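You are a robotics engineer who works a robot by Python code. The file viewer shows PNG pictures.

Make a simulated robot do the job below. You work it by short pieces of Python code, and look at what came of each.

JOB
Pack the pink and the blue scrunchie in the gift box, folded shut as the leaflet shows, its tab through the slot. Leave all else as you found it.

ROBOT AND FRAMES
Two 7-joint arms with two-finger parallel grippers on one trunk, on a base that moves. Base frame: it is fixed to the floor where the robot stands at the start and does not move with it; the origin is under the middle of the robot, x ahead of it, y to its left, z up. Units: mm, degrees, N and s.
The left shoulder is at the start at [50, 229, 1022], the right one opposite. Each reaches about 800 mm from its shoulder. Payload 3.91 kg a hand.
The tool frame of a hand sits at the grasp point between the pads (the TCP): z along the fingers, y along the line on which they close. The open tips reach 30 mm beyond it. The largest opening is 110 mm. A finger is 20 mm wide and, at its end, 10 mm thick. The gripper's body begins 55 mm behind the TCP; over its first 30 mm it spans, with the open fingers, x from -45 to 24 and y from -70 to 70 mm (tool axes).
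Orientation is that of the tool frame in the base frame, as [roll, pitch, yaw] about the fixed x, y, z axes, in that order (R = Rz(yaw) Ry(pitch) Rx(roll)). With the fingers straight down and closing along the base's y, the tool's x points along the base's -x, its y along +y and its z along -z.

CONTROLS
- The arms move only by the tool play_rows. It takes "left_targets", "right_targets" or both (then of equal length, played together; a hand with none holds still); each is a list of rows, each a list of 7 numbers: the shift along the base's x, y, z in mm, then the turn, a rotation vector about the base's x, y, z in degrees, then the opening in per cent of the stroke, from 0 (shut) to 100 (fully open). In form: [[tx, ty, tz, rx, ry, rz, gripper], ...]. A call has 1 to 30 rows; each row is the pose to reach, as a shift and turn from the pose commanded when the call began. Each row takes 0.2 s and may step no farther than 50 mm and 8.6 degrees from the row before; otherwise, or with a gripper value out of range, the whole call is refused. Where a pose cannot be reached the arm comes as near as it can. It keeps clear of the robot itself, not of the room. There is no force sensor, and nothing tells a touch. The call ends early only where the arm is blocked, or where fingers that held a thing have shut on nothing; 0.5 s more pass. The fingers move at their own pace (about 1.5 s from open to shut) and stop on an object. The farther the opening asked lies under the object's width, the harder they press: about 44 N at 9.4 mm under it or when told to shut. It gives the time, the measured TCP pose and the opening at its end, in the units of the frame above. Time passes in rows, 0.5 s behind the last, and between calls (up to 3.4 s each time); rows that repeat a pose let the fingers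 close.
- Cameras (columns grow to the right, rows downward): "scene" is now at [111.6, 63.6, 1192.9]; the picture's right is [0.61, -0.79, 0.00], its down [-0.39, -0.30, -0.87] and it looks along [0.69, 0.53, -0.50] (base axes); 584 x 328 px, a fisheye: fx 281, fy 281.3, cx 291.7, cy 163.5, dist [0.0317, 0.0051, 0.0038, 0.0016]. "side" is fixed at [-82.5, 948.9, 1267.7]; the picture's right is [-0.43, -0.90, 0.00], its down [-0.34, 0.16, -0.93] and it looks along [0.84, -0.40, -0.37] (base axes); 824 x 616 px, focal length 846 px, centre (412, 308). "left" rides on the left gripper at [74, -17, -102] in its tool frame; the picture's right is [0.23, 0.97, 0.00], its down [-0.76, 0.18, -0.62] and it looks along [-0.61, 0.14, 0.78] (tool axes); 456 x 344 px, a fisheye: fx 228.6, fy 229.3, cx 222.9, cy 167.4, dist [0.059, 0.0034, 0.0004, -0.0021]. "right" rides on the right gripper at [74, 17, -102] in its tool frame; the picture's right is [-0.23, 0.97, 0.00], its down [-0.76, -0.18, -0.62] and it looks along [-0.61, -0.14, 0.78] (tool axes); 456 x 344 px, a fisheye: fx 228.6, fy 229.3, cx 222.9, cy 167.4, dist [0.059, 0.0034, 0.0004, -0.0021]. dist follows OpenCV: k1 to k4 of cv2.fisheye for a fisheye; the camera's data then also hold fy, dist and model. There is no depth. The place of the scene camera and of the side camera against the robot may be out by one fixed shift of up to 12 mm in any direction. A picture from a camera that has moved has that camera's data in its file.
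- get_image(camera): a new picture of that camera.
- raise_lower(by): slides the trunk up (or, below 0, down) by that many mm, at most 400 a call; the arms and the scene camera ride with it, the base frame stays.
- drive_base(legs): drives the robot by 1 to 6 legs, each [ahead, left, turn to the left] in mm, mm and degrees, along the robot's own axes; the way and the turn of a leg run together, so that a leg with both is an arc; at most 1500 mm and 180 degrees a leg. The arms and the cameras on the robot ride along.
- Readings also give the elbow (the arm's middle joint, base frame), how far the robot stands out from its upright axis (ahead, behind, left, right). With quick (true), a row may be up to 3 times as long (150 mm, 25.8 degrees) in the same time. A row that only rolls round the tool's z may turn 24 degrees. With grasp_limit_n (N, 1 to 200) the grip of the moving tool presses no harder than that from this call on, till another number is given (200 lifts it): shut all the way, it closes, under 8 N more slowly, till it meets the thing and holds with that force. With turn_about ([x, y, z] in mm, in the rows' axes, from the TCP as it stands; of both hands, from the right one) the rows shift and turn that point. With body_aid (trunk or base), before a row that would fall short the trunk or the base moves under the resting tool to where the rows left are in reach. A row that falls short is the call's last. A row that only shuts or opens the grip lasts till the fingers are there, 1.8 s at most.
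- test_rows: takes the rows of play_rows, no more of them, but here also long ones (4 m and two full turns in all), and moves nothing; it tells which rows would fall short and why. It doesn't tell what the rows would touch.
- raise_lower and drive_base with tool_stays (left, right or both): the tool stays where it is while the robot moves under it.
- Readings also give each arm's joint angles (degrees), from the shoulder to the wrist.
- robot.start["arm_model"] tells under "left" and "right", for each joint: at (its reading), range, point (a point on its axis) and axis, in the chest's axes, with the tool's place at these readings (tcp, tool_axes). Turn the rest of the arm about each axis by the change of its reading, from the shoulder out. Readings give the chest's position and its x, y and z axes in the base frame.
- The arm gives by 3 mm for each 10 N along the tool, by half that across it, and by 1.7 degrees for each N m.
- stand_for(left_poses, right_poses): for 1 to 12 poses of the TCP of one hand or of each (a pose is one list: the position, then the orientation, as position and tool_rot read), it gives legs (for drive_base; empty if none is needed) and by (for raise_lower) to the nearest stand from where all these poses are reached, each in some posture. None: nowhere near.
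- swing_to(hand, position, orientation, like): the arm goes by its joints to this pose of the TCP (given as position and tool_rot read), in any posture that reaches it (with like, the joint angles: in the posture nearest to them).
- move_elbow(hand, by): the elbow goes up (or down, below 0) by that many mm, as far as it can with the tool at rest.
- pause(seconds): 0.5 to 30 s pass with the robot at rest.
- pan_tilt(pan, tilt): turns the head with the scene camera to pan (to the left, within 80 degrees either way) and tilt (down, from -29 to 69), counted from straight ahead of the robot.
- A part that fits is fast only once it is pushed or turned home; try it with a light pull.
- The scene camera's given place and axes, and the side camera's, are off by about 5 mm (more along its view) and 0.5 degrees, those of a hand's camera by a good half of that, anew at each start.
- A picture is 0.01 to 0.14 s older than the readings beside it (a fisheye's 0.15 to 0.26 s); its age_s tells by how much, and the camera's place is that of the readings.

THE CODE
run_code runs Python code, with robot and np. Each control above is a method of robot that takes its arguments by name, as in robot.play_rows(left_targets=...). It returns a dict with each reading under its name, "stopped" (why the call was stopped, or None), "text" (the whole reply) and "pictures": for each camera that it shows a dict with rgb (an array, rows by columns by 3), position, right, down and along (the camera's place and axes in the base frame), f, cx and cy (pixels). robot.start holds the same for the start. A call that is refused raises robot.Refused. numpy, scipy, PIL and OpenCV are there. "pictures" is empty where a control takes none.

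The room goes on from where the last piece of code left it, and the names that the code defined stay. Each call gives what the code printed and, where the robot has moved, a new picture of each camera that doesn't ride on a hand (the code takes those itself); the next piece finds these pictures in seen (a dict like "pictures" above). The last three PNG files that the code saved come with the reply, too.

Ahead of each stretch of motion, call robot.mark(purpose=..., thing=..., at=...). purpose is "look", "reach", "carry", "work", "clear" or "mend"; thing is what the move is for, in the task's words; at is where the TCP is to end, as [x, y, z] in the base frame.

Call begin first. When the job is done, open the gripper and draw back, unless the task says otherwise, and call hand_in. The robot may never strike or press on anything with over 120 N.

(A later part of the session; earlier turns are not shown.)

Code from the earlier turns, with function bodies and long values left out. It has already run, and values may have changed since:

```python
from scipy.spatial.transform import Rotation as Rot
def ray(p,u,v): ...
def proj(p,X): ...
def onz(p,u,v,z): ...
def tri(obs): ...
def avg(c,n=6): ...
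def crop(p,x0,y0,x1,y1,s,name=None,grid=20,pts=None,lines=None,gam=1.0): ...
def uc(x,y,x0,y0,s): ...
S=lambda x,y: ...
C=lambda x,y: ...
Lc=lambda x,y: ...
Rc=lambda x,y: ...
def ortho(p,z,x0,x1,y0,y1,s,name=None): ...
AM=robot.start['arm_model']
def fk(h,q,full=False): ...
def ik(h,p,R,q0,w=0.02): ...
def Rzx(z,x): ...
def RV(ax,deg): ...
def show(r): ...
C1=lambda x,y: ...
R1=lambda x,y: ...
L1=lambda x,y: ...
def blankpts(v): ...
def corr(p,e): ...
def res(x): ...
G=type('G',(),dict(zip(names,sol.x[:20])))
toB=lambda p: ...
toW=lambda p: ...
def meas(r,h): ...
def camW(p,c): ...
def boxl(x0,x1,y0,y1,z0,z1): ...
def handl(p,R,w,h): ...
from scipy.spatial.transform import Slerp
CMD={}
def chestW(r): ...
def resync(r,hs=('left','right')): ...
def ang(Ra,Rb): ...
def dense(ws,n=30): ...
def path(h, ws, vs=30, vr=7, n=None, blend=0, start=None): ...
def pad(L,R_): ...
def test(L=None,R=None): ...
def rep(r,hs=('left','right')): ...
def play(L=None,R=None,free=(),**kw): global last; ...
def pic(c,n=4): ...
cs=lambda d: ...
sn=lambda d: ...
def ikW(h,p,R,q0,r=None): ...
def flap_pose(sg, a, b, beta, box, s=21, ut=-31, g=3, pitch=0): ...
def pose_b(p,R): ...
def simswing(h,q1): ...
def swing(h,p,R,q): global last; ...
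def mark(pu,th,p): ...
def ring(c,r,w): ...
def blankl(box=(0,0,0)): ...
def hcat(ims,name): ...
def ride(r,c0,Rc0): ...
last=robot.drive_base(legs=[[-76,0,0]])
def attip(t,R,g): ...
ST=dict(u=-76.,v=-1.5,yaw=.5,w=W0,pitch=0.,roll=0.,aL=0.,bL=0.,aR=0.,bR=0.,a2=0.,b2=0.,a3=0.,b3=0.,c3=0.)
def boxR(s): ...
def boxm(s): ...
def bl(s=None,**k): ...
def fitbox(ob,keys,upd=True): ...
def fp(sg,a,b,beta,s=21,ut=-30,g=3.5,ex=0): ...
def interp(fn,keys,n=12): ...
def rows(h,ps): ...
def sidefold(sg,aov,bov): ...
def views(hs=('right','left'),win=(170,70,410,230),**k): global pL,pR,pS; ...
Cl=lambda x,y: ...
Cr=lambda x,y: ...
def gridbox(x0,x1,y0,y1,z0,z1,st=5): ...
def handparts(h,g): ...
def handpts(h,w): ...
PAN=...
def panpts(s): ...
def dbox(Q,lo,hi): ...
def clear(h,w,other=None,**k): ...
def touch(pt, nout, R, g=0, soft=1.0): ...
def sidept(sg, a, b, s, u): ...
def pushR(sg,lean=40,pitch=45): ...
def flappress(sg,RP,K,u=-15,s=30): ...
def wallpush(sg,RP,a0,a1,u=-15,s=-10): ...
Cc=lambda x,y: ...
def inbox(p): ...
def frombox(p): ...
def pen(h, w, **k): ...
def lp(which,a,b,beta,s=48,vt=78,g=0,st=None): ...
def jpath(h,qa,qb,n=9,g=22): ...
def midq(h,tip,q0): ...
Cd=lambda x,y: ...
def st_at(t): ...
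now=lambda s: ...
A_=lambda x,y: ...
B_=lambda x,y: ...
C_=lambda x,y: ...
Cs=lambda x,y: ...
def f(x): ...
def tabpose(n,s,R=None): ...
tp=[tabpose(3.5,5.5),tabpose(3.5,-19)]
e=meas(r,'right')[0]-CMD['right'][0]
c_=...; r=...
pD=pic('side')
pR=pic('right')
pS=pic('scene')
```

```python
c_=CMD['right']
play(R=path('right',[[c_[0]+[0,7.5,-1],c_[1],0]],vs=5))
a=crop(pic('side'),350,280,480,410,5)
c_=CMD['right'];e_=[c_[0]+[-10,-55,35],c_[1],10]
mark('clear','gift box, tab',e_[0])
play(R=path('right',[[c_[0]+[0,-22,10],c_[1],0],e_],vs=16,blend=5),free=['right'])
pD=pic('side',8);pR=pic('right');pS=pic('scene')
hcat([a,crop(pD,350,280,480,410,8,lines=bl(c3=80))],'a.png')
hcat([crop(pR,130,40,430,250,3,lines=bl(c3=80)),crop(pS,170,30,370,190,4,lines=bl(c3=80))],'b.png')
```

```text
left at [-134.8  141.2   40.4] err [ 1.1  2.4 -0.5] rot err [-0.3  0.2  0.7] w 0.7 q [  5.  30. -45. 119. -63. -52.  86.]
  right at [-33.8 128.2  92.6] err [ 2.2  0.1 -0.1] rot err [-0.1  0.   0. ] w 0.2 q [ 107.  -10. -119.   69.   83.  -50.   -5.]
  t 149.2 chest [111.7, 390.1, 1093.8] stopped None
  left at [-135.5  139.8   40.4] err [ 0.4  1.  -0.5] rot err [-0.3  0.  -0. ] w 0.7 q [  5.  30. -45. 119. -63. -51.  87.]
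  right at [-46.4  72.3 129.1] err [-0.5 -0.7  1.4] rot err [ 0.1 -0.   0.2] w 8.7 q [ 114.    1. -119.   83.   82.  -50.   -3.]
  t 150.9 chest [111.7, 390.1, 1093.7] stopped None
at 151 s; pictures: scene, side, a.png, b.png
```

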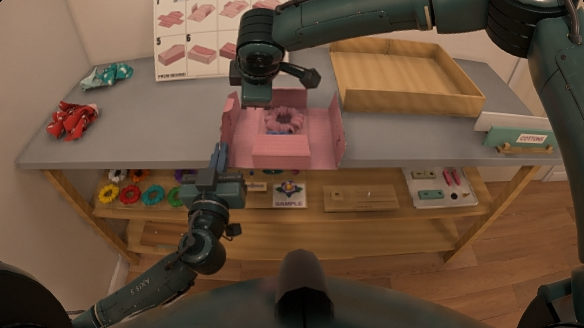

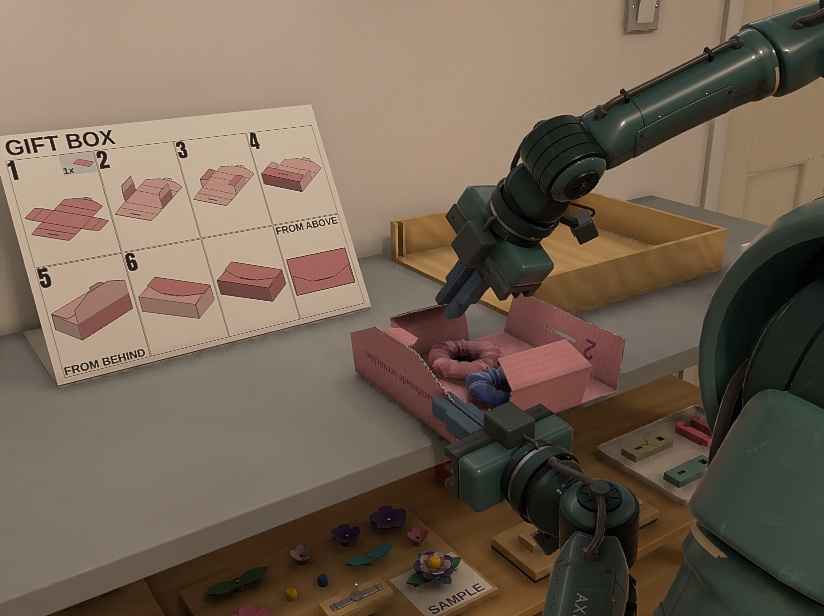

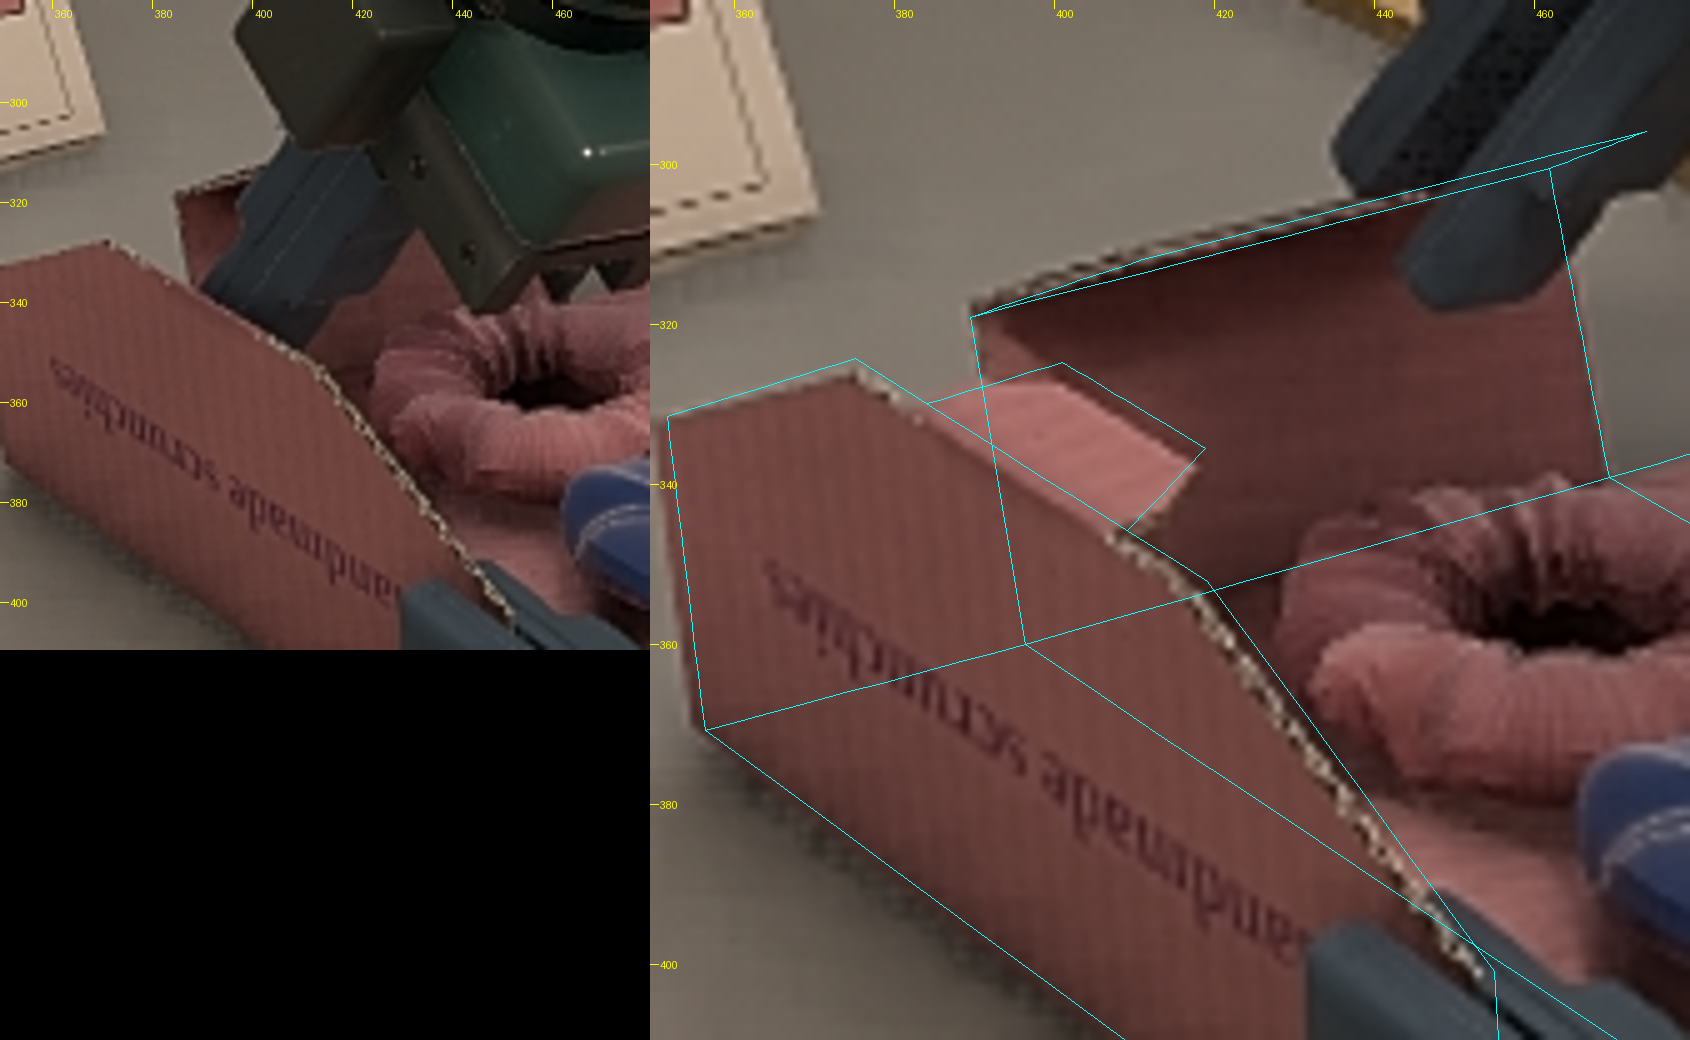

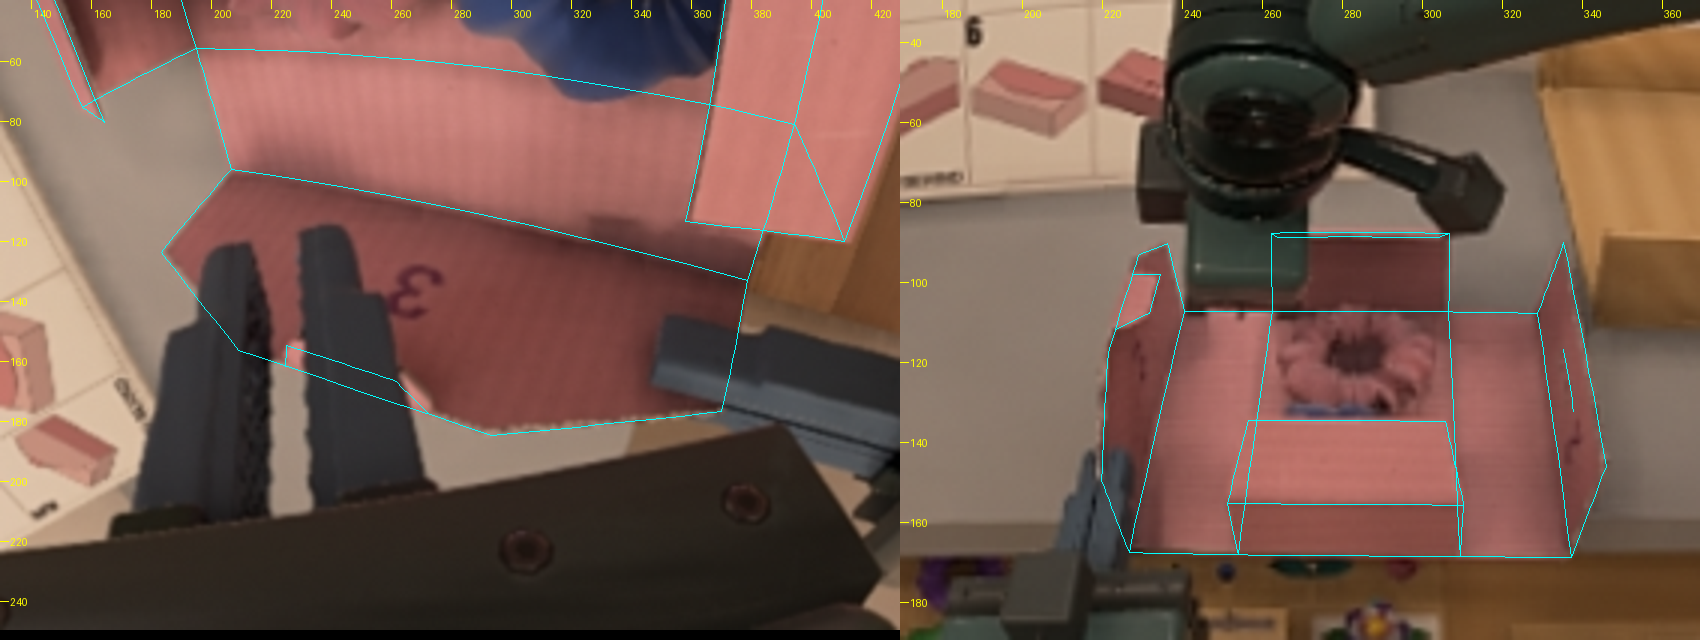

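```python
print(ST,G)
print(CMD)
ST['c3']=83
views()
```

```text
{'u': -25.485546285586565, 'v': 21.24513554033517, 'yaw': 89.71389214728366, 'w': 1.1, 'pitch': 0.0, 'roll': 0.0, 'aL': 76.48971882739377, 'bL': 74.0812043554518, 'aR': 71.60679400244867, 'bR': 79.47410200147696, 'a2': 0, 'b2': 80, 'a3': 1, 'b3': 84, 'c3': 0.0} <class 'G'>
{'left': [array([-135.8,  138.8,   40.9]), array([[ 0.1,  0. ,  1. ],
       [-0.1,  1. ,  0. ],
       [-1. , -0.1,  0.1]]), np.float64(0.0)], 'right': [array([-46. ,  73. , 127.9]), array([[ 0.1, -0.8,  0.6],
       [-1. ,  0. ,  0.2],
       [-0.1, -0.6, -0.8]]), np.float64(10.0)]}
at 151 s; pictures: a.png, b.png
```

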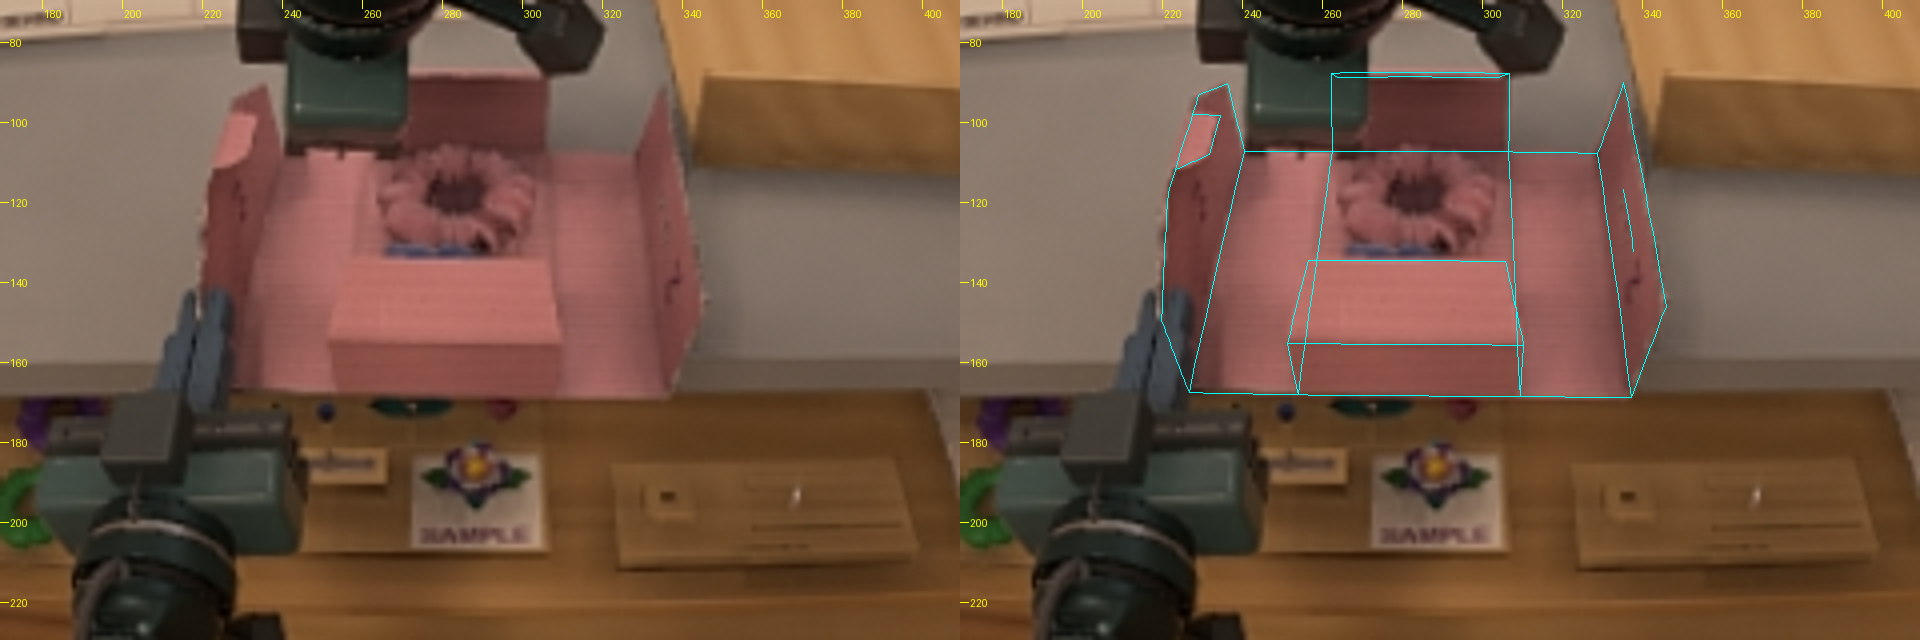

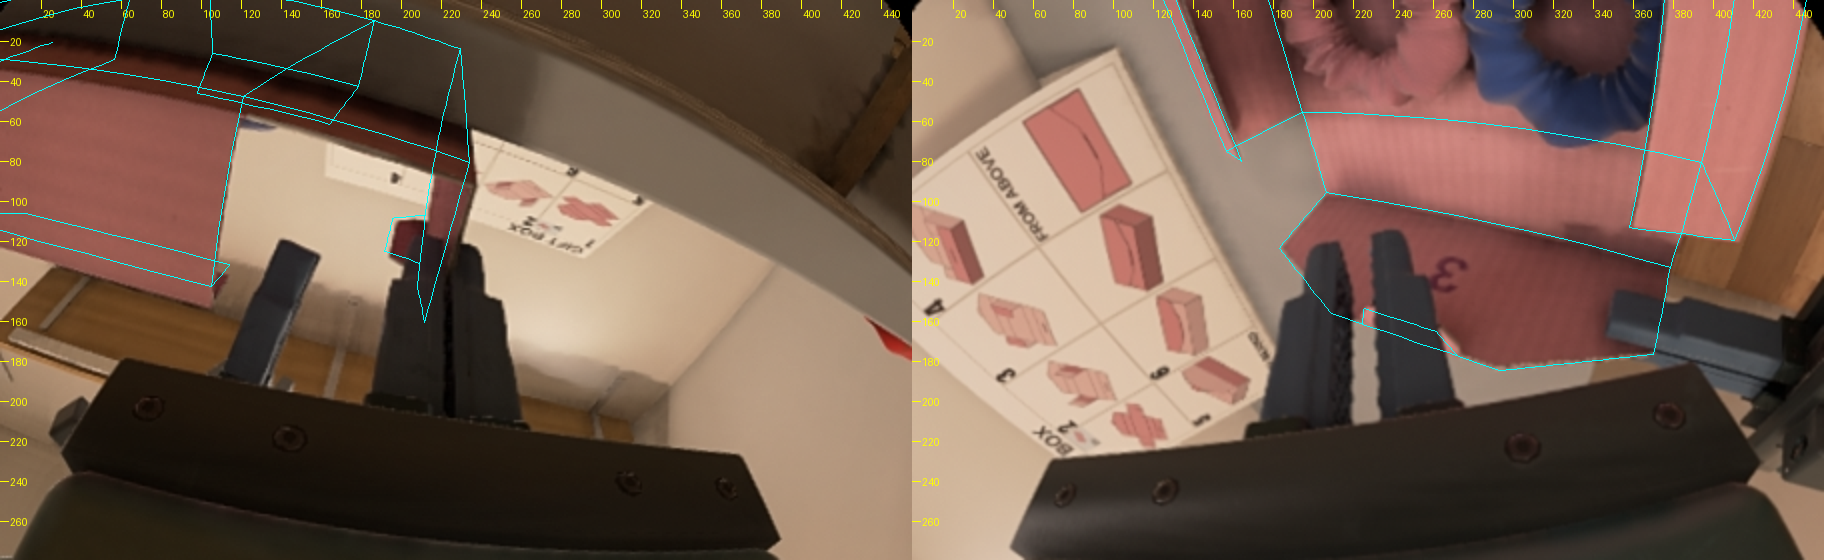

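```python
print({k:v for k,v in vars(G).items() if not k.startswith('_')})
pD=pic('side'); pS=pic('scene')
from PIL import Image
Image.fromarray(pD['rgb'].astype(np.uint8)).save('a.png')
Image.fromarray(pS['rgb'].astype(np.uint8)).resize((1168,656)).save('b.png')
```

```text
{'x': np.float64(708.3201931042277), 'y': np.float64(479.0677673350562), 'yaw': np.float64(8.150491709020956), 'z': np.float64(821.5266558500667), 'a': np.float64(55.33122548297847), 'b': np.float64(101.27129436997306), 'h': np.float64(55.925287789841676), 'hs': np.float64(50.72583757250677), 'f': np.float64(40.299732784466784), 'fa': np.float64(46.26962514895765), 'l2': np.float64(58.62647755638947), 'b2': np.float64(94.9936719637614), 'sl': np.float64(31.14253232687348), 'sb': np.float64(25.87874550968302), 's3': np.float64(51.804913431690466), 'l3': np.float64(82.24516626746292), 'tb': np.float64(24.515437968163855), 't': np.float64(17.606055510521166), 'tt': np.float64(17.193958301029127), 'droop': np.float64(0.3584614492871935)}
at 151 s; pictures: a.png, b.png
```

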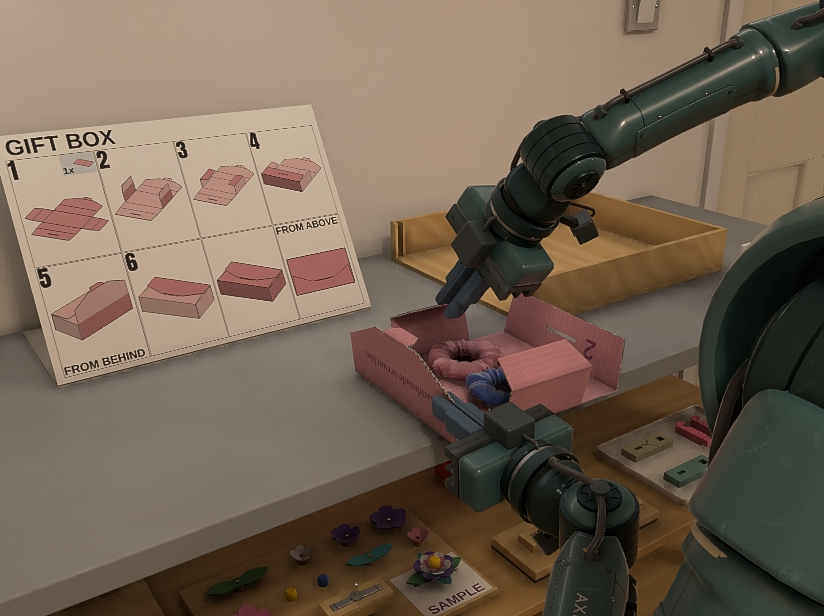

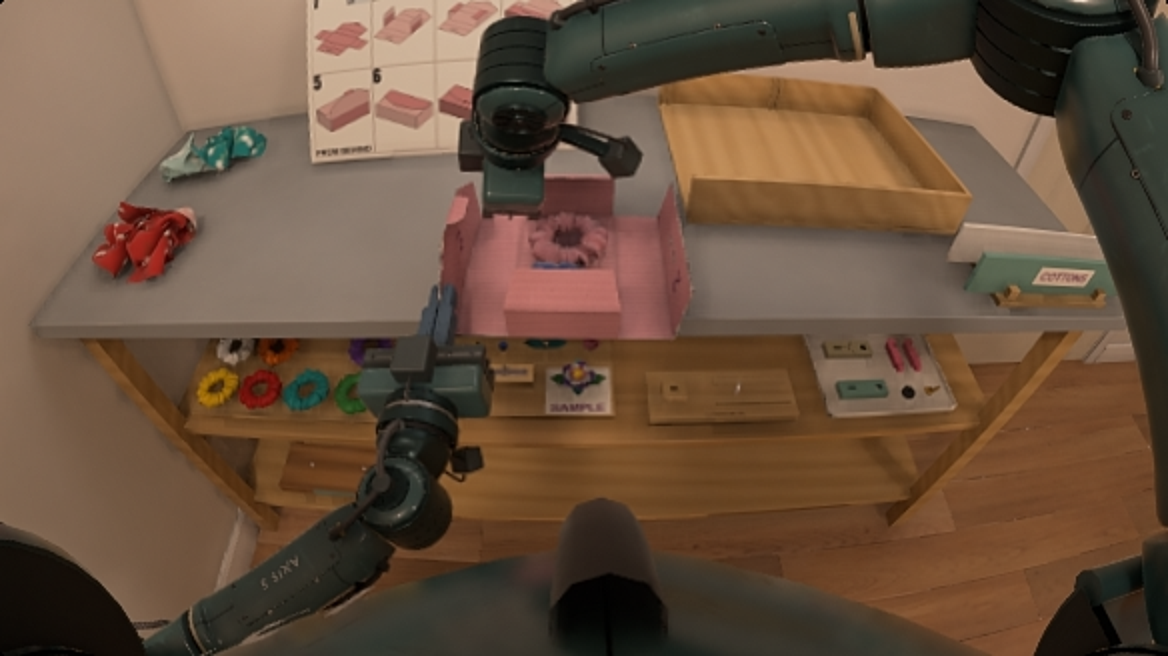

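```python
print(PAN)
pD=pic('side',8)
crop(pD,0,110,380,390,5,'a.png',grid=0)
hcat([crop(pD,330,270,650,460,3),crop(pD,330,270,650,460,3,lines=bl())],'b.png')
for h in ['left','right']: print(AM[h]['range'])
```

```text
{'base': 'baseFL baseFR baseBR baseBL', 'w2': 'baseFL baseFR c2R c2L', 'l2': 'c2L c2R f2R f2L', 'w3': 'baseBL baseBR c3R c3L', 'l3': 'c3L c3R f3R f3L', 'l3b': 'f3L f3R g3R g3L', 'tab': 'tabL tabR tipR tipL', 'wL': 'baseFL baseBL LwB LwF', 'fL': 'LwF LwB L1B L1F', 'wR': 'baseFR baseBR RwB RwF', 'fR': 'RwF RwB R1B R1F'}
[[-66.0, 170.0], [-23.0, 147.0], [-147.0, 147.0], [2.0, 144.0], [-164.0, 164.0], [-115.0, 115.0], [-172.0, 172.0]]
[[-66.0, 170.0], [-23.0, 147.0], [-147.0, 147.0], [2.0, 144.0], [-164.0, 164.0], [-115.0, 115.0], [-172.0, 172.0]]
at 151 s; pictures: a.png, b.png
```

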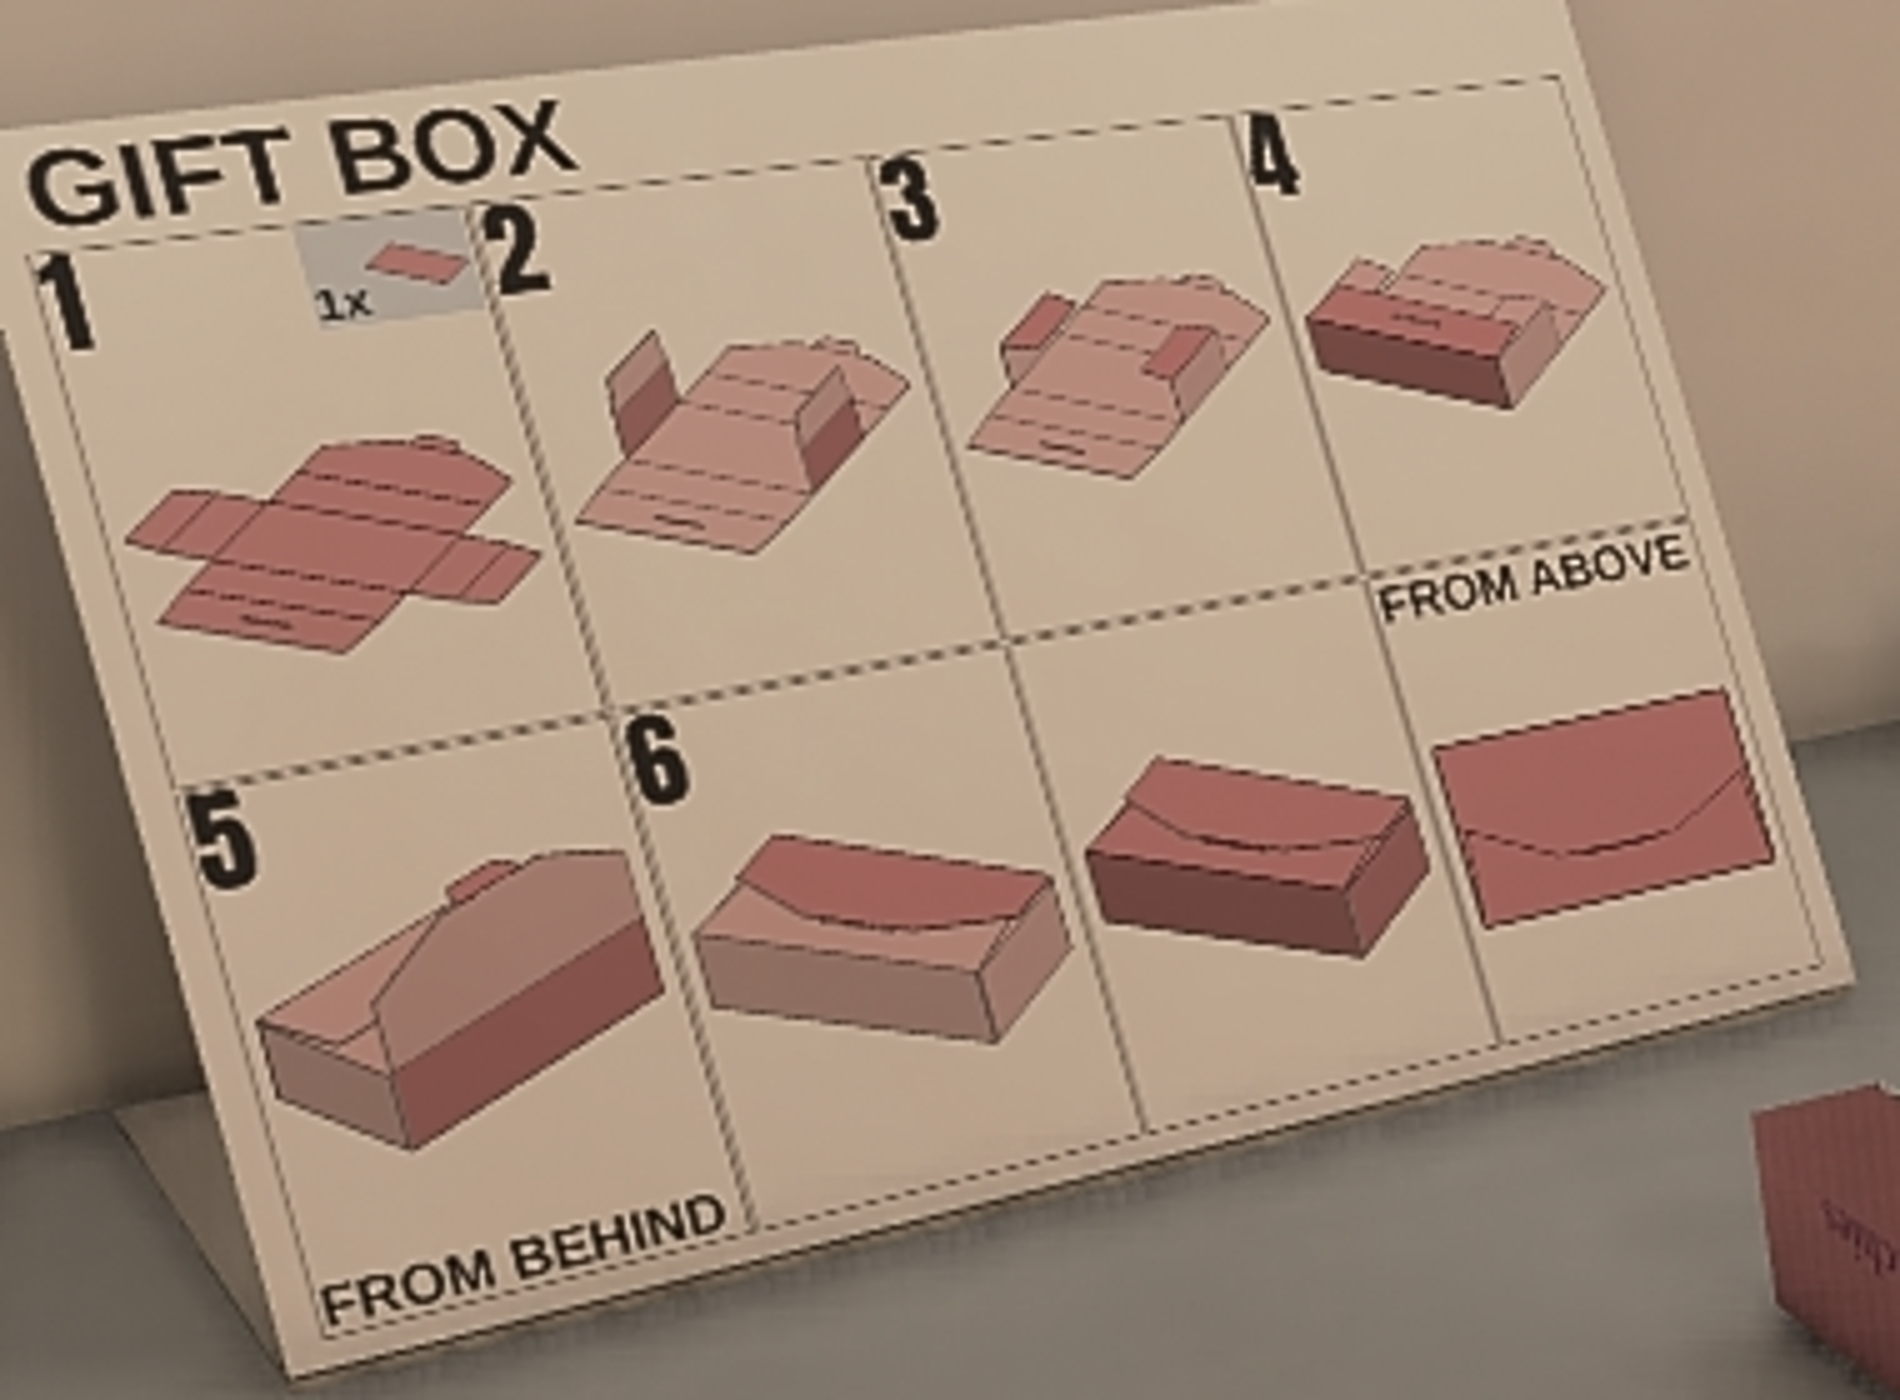

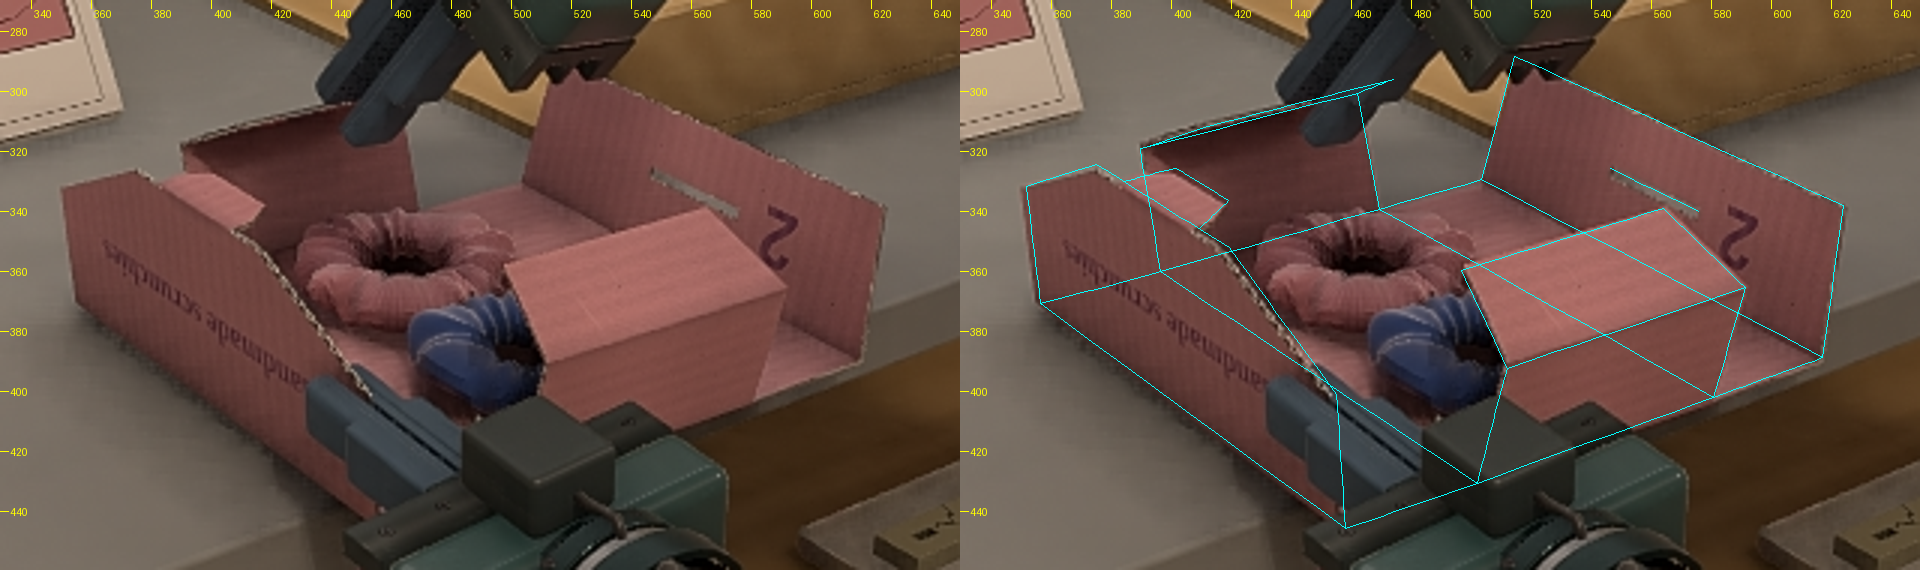

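```python
def vg(which,a,b,dw=12,dl=16,gam=75,vt=84,st=None,off=0,th=1.0):
    S_=st or ST;sg=-1 if which==2 else 1;e=lambda d:np.array([cs(d),sn(d)])
    c=np.array([G.a,0])+G.h*e(a)
    Pw=c-dw*e(a)+th*e(a-90);Pl=c+dl*e(a+b)+th*e(a+b-90)
    y=Pl-Pw;g=np.linalg.norm(y);y/=g;o2=np.array([y[1],-y[0]]);m=(Pw+Pl)/2+off*o2
    o=np.array([sg*o2[0],0,o2[1]]);A=np.array([0,-1.,0])
    R=Rzx(sn(gam)*A-cs(gam)*o,cs(gam)*A+sn(gam)*o)
    p=np.array([sg*m[0],vt,m[1]])-30*R[:,2]+9.5*R[:,0]
    Rb=boxR(S_);return [Rb@p+[S_['u'],S_['v'],S_['w']],Rb@R,g]
last=robot.pause(seconds=0.5) if False else last
qR=np.array(last['right_joint angles']);qL=np.array(last['left_joint angles']);print(qR,qL,chestW(last))
S2={**ST,'u':ST['u']+35}
for nm,h,w,q0 in [('R0','right',vg(2,0,88),qR),('R0m','right',vg(2,0,88),[5,30,-45,119,-63,-51,87]),('R0m2','right',vg(2,0,88),[5,30,-45,119,63,-51,-87]),('R0m3','right',vg(2,0,88),[5,30,-45,119,0,30,0]),('L0','left',vg(3,0,88),qL)]:
    q,e,el=ikW(h,w[0],w[1],q0);print(nm,w[0],w[2],q.round(),e,el)
q=qL
for a,b,dl,gm,st in [(0,88,16,75,ST),(20,94,16,75,ST),(40,94,16,72,ST),(60,88,25,70,S2),(75,85,42,65,S2),(88,92,42,65,S2)]:
    w=vg(3,a,b,12,dl,gm,st=st);q,e,el=ikW('left',w[0],w[1],q);print('L',a,w[0],round(w[2]),q.round(),e,el)
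hcat([crop(pD,500,280,640,400,8),crop(pD,500,280,640,400,8,lines=bl())],'a.png')
```

```text
[ 114.2    0.8 -119.2   83.2   82.3  -50.1   -2.9] [  4.9  30.  -44.9 118.7 -63.  -51.4  86.6] (array([-603.2,   -3.5,  272.2]), array([[ 1., -0.,  0.],
       [ 0.,  1.,  0.],
       [ 0.,  0.,  1.]]))
R0 [-136.6  -97.5   -2. ] 21.709387233485536 [  80.   16. -147.  107.  -35. -106.   87.] 0.027064198781362403 [-257.9 -306.7  205.9]
R0m [-136.6  -97.5   -2. ] 21.709387233485536 [ 11.  32. -57. 107. -80. -47.  52.] 0.005898616535086888 [-489.6 -380.2    6.2]
R0m2 [-136.6  -97.5   -2. ] 21.709387233485536 [ -13.    1.  -19.  107.   49.    9. -105.] 0.01307517471628778 [-605.1 -231.1  -34. ]
R0m3 [-136.6  -97.5   -2. ] 21.709387233485536 [-16.  -7. -12. 107. -27.   7. -36.] 0.016749274740584266 [-616.  -188.9  -28.8]
L0 [-135.4  141.1   -2. ] 21.709387233485536 [  9.  39. -54. 109. -82. -45.  60.] 0.00382770322616896 [-502.8  410.4   27.6]
L 0 [-135.4  141.1   -2. ] 22 [  9.  39. -54. 109. -82. -45.  60.] 0.00382770322616896 [-502.8  410.4   27.6]
L 20 [-135.4  137.8   20.9] 21 [ 16.  45. -59. 116. -65. -45.  26.] 0.015491043288317739 [-482.9  434.2   53.1]
L 40 [-134.5  128.7   40.5] 21 [ 25.  50. -65. 122. -49. -46.  -1.] 0.012561786122070893 [-456.5  451.    81.8]
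L 60 [-99.  108.5  61.3] 29 [ 44.  47. -75. 121. -24. -53. -36.] 0.014970922064212907 [-394.2  440.9  115.3]
L 75 [-97.4  83.6  74. ] 46 [ 58.  43. -82. 123.  -5. -64. -62.] 0.009389940185907188 [-349.3  421.7  145.1]
L 88 [-97.4  64.6  71.8] 45 [ 64.  35. -87. 120.  -0. -78. -77.] 0.0048156967187726295 [-314.7  386.1  156.1]
at 151 s; pictures: none, as the robot has not moved
```

```python
hcat([crop(pD,500,280,640,400,6),crop(pD,500,280,640,400,6,lines=bl())],'a.png')
wR0=vg(2,0,81,off=5);wRp=vg(2,0,81,off=22,vt=125)
w1=[np.array([-150,-120,130.]),Slerp([0,1],Rot.from_matrix([CMD['right'][1],wR0[1]]))(0.6).as_matrix(),20]
print(ang(CMD['right'][1],wR0[1]))
PR=path('right',[w1,wRp,wR0],vs=32,vr=7,blend=8)
test(R=PR)
q=qR
for w in PR:
    q,e,el=ikW('right',w[0],w[1],q);print(w[0],q.round(),round(e,1),el.round(),clear('right',w))
```

```text
70.77103429685351
every row is in reach
[-52.4  61.2 128.1] [ 115.    3. -120.   88.   77.  -49.    4.] 0.0 [-267. -231.  396.] fing-tab 47; body-fL 67; wrist-fL 125; cam-fL 98; table 94; tray 208; leaflet 264; hands 90
[-65.7  36.4 128.3] [ 116.    9. -121.   98.   64.  -49.   16.] 0.0 [-270. -262.  399.] fing-fL 47; body-fL 67; wrist-fL 123; cam-fL 100; table 94; tray 193; leaflet 276; hands 85
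[-79.8  10.3 128.6] [ 115.   15. -121.  108.   51.  -52.   27.] 0.0 [-273. -296.  393.] fing-fL 39; body-fL 67; wrist-fL 124; cam-l2 94; table 94; tray 181; leaflet 289; hands 86
[-93.8 -15.7 128.9] [ 114.   21. -121.  116.   38.  -56.   36.] 0.0 [-277. -328.  381.] fing-fL 33; body-wL 68; wrist-fL 127; cam-l2 93; table 95; tray 173; leaflet 304; hands 96
[-107.9  -41.8  129.2] [ 111.   28. -122.  123.   27.  -61.   42.] 0.0 [-285. -359.  366.] fing-fL 31; body-wL 76; wrist-l2 128; cam-l2 101; table 96; tray 170; leaflet 319; hands 112
[-121.9  -67.9  129.4] [ 109.   34. -123.  130.   16.  -65.   47.] 0.0 [-295. -389.  349.] fing-fL 41; body-l2 84; wrist-l2 134; cam-l2 116; table 98; tray 172; leaflet 337; hands 132
[-136.   -94.   129.7] [ 106.   40. -125.  135.    4.  -69.   50.] 0.0 [-309. -416.  332.] fing-l2 42; body-l2 93; wrist-l2 145; cam-l2 135; table 100; tray 180; leaflet 357; hands 153
[-149.7 -118.5  127.3] [ 103.   45. -128.  139.   -8.  -72.   54.] 0.0 [-325. -440.  312.] fing-l2 41; body-l2 104; wrist-l2 157; cam-l2 153; table 102; tray 191; leaflet 379; hands 172
[-155.8 -118.6   98.9] [  94.   43. -130.  136.  -21.  -79.   59.] 0.0 [-315. -432.  277.] fing-l2 19; body-l2 100; wrist-l2 151; cam-l2 152; table 79; tray 190; leaflet 386; hands 164
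[-161.2 -117.4   69.8] [  86.   40. -132.  131.  -32.  -85.   64.] 0.0 [-306. -420.  243.] fing-l2 14; body-l2 99; wrist-l2 151; cam-l2 151; table 58; tray 192; leaflet 392; hands 157
[-166.7 -116.1   40.7] [  79.   37. -133.  125.  -41.  -91.   69.] 0.0 [-302. -405.  209.] fing-l2 16; body-w2 99; wrist-w2 151; cam-w2 152; table 44; tray 198; leaflet 398; hands 151
[-172.1 -114.8   11.6] [  72.   33. -134.  118.  -48.  -96.   74.] 0.0 [-301. -389.  176.] fing-w2 18; body-w2 103; wrist-w2 155; cam-w2 162; table 42; tray 204; leaflet 401; hands 151
[-175.  -112.9  -15.7] [  66.   29. -134.  110.  -53. -101.   79.] 0.0 [-304. -370.  145.] fing-w2 25; body-w2 108; wrist-w2 161; cam-w2 176; table 44; tray 209; leaflet 403; hands 156
[-149.  -104.9  -10. ] [  67.   28. -132.  107.  -50.  -98.   80.] 0.0 [-298. -365.  153.] fing-w2 8; body-w2 81; wrist-w2 134; cam-w2 153; table 18; tray 183; leaflet 375; hands 148
[-136.6 -101.3   -6.5] [  68.   28. -131.  106.  -49.  -96.   80.] 0.0 [-295. -362.  156.] fing-w2 4; body-w2 68; wrist-w2 121; cam-w2 141; table 6; tray 170; leaflet 362; hands 143
at 151 s; pictures: scene, side, a.png
```

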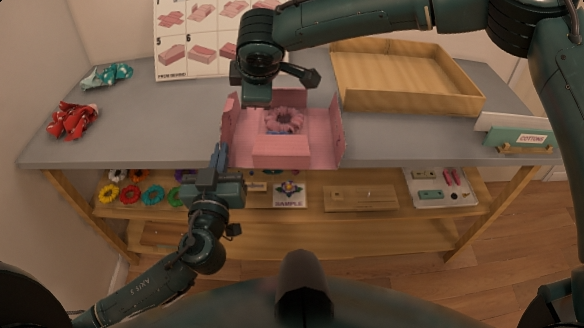

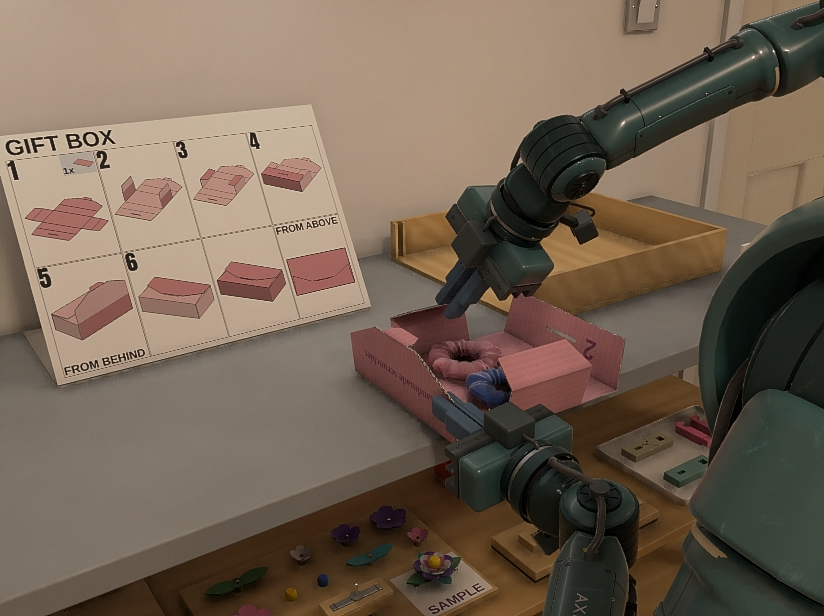

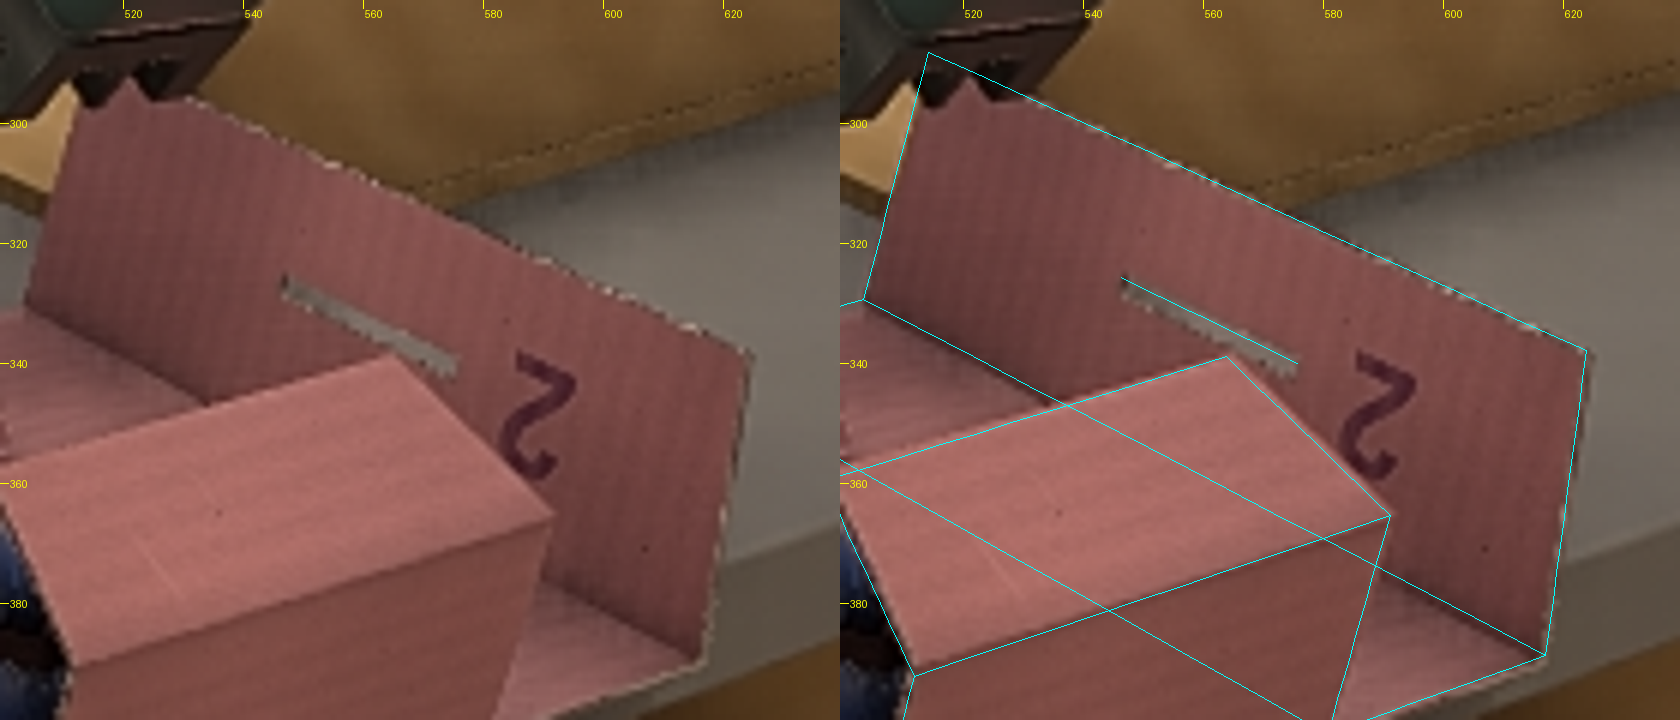

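```python
G.sl=30.2
wR0=vg(2,0,81,off=4);wRp=vg(2,0,81,off=18,vt=118)
w1=[np.array([-150,-118,112.]),Slerp([0,1],Rot.from_matrix([CMD['right'][1],wR0[1]]))(0.62).as_matrix(),22]
PR=path('right',[w1,wRp,wR0],vs=30,vr=7,blend=8)
wL0=vg(3,0,81,off=4);wLp=vg(3,0,81,off=12,vt=118)
c=CMD['left'];l0=[c[0],c[1],14];l1=[c[0]-32*c[1][:,2],c[1],22]
PL=[l0,l0,[c[0]-2*c[1][:,2],c[1],18]]
PL+=path('left',[l1,wLp,wL0],n=len(PR)-3,vs=16,vr=7,blend=4,start=PL[-1])
print(len(PR),ang(c[1],wL0[1]))
for a,b in zip(PL,PR): print(a[0],clear('left',a,other=b).split('; leaf')[0],'|',b[0],clear('right',b,other=a))
test(L=PL,R=PR)
```

```text
14 53.12997911400502
[-135.8  138.8   40.9] fing-l3 5; body-wL 53; wrist-wL 108; cam-w3 104; table 32; tray 300 | [-52.4  61.3 127. ] fing-tab 47; body-fL 66; wrist-fL 123; cam-fL 97; table 93; tray 208; leaflet 264; hands 85
[-135.8  138.8   40.9] fing-l3 5; body-wL 53; wrist-wL 108; cam-w3 104; table 32; tray 300 | [-65.8  36.6 124.9] fing-fL 44; body-fL 64; wrist-fL 120; cam-fL 96; table 90; tray 192; leaflet 276; hands 82
[-137.8  138.8   40.7] fing-l3 7; body-wL 55; wrist-wL 110; cam-w3 106; table 32; tray 300 | [-79.9  10.7 122.7] fing-fL 34; body-fL 62; wrist-fL 118; cam-l2 89; table 88; tray 179; leaflet 289; hands 82
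[-146.3  138.8   40.1] fing-l3 7; body-wL 64; wrist-wL 118; cam-w3 114; table 35; tray 304 | [-94.  -15.2 120.6] fing-fL 27; body-wL 60; wrist-wL 118; cam-l2 86; table 87; tray 170; leaflet 303; hands 93
[-164.1  138.8   38.9] fing-l3 11; body-wL 81; wrist-wL 135; cam-w3 131; table 45; tray 314 | [-108.2  -41.2  118.4] fing-fL 21; body-wL 67; wrist-l2 119; cam-l2 94; table 85; tray 166; leaflet 319; hands 112
[-168.   140.3   32. ] fing-l3 13; body-wL 87; wrist-wL 141; cam-w3 138; table 45; tray 318 | [-122.3  -67.1  116.2] fing-fL 29; body-l2 77; wrist-l2 125; cam-l2 110; table 84; tray 168; leaflet 337; hands 133
[-168.2  142.    24.3] fing-l3 12; body-wL 91; wrist-wL 145; cam-l3 143; table 41; tray 319 | [-136.4  -93.   114.1] fing-l2 28; body-l2 85; wrist-l2 137; cam-l2 130; table 85; tray 175; leaflet 357; hands 158
[-168.5  143.8   16.6] fing-l3 11; body-l3 96; wrist-l3 147; cam-l3 147; table 39; tray 320 | [-150.  -116.8  108.7] fing-l2 23; body-l2 98; wrist-l2 149; cam-l2 150; table 84; tray 186; leaflet 378; hands 182
[-168.7  145.6    8.8] fing-l3 12; body-l3 97; wrist-l3 149; cam-l3 153; table 39; tray 321 | [-155.2 -116.1   80. ] fing-l2 10; body-l2 95; wrist-l2 147; cam-l2 148; table 62; tray 186; leaflet 385; hands 176
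[-169.   147.3    1.1] fing-l3 14; body-l3 99; wrist-w3 152; cam-l3 159; table 39; tray 322 | [-159.9 -114.5   50.8] fing-l2 10; body-w2 95; wrist-l2 146; cam-w2 146; table 43; tray 190; leaflet 391; hands 171
[-169.2  149.1   -6.6] fing-w3 17; body-l3 101; wrist-w3 154; cam-l3 165; table 39; tray 323 | [-164.7 -112.8   21.6] fing-l2 11; body-w2 95; wrist-w2 147; cam-w2 153; table 36; tray 196; leaflet 394; hands 169
[-161.   148.7   -9.9] fing-w3 12; body-l3 94; wrist-l3 147; cam-l3 161; table 30; tray 318 | [-169.4 -111.1   -7.5] fing-w2 17; body-w2 101; wrist-w2 154; cam-w2 167; table 39; tray 202; leaflet 397; hands 165
[-143.6  145.6   -7.2] fing-w3 6; body-l3 76; wrist-l3 129; cam-l3 148; table 13; tray 305 | [-149.  -104.2   -9.3] fing-w2 7; body-w2 80; wrist-w2 134; cam-w2 152; table 18; tray 183; leaflet 375; hands 154
[-135.4  144.1   -5.8] fing-w3 4; body-l3 67; wrist-l3 121; cam-l3 141; table 5; tray 299 | [-136.6 -100.5   -5.8] fing-w2 4; body-w2 67; wrist-w2 121; cam-w2 140; table 6; tray 170; leaflet 362; hands 148
every row is in reach
at 151 s; pictures: scene, side
```

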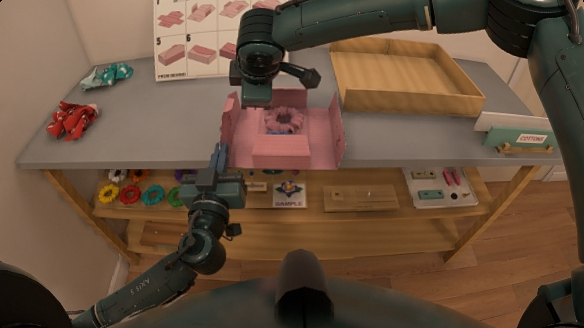

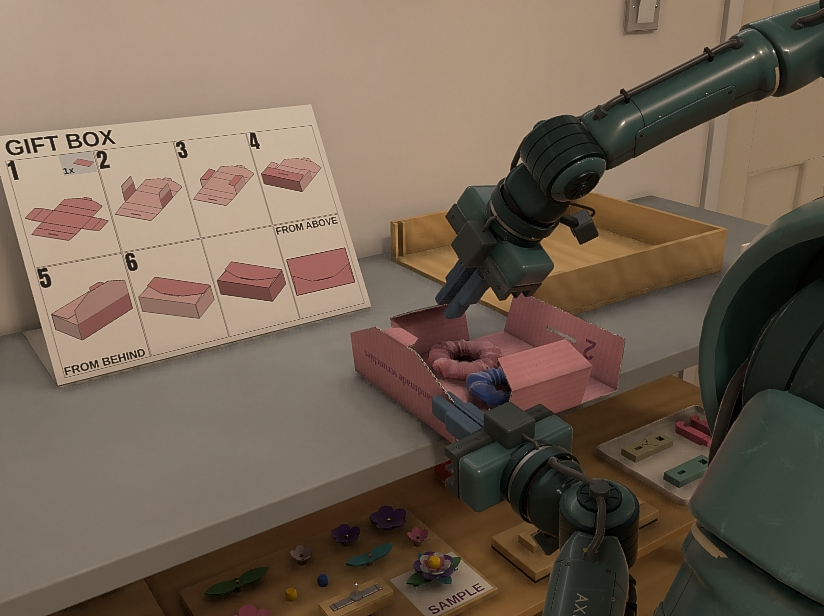

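```python
VT=85
wR0=vg(2,0,81,off=4.5,vt=VT);wRp=vg(2,0,81,off=19,vt=121)
w1=[np.array([-156,-122,114.]),w1[1],22]
PR=path('right',[w1,wRp,wR0],vs=30,vr=7,blend=8,n=15)
wL0=vg(3,0,81,off=4.5,vt=VT);wLp=vg(3,0,81,off=12,vt=118)
PL=[l0,l0,[c[0]-2*c[1][:,2],c[1],18]]
PL+=path('left',[l1,wLp,wL0],n=len(PR)-3,vs=16,vr=7,blend=4,start=PL[-1])
mark('reach','gift box front and back flaps',wR0[0])
play(L=PL,R=PR)
views(win=(170,70,410,230))
pD=pic('side',6);hcat([crop(pD,330,270,650,470,3),crop(pD,330,270,650,470,3,lines=bl())],'c.png')
```

```text
left at [-137.5  145.7   -6.8] err [-1.1  1.2 -0.6] rot err [-0.3  0.1 -0.1] w 23.5 q [  8.  39. -53. 108. -85. -45.  66.]
  right at [-137.6 -100.9   -6.7] err [ 0.   0.  -0.5] rot err [ 0.1 -0.   0.4] w 21.7 q [  59.   33. -119.  106.  -57.  -88.   74.]
  t 154.4 chest [111.6, 390.1, 1093.6] stopped None
at 154 s; pictures: scene, side, a.png, b.png, c.png
```

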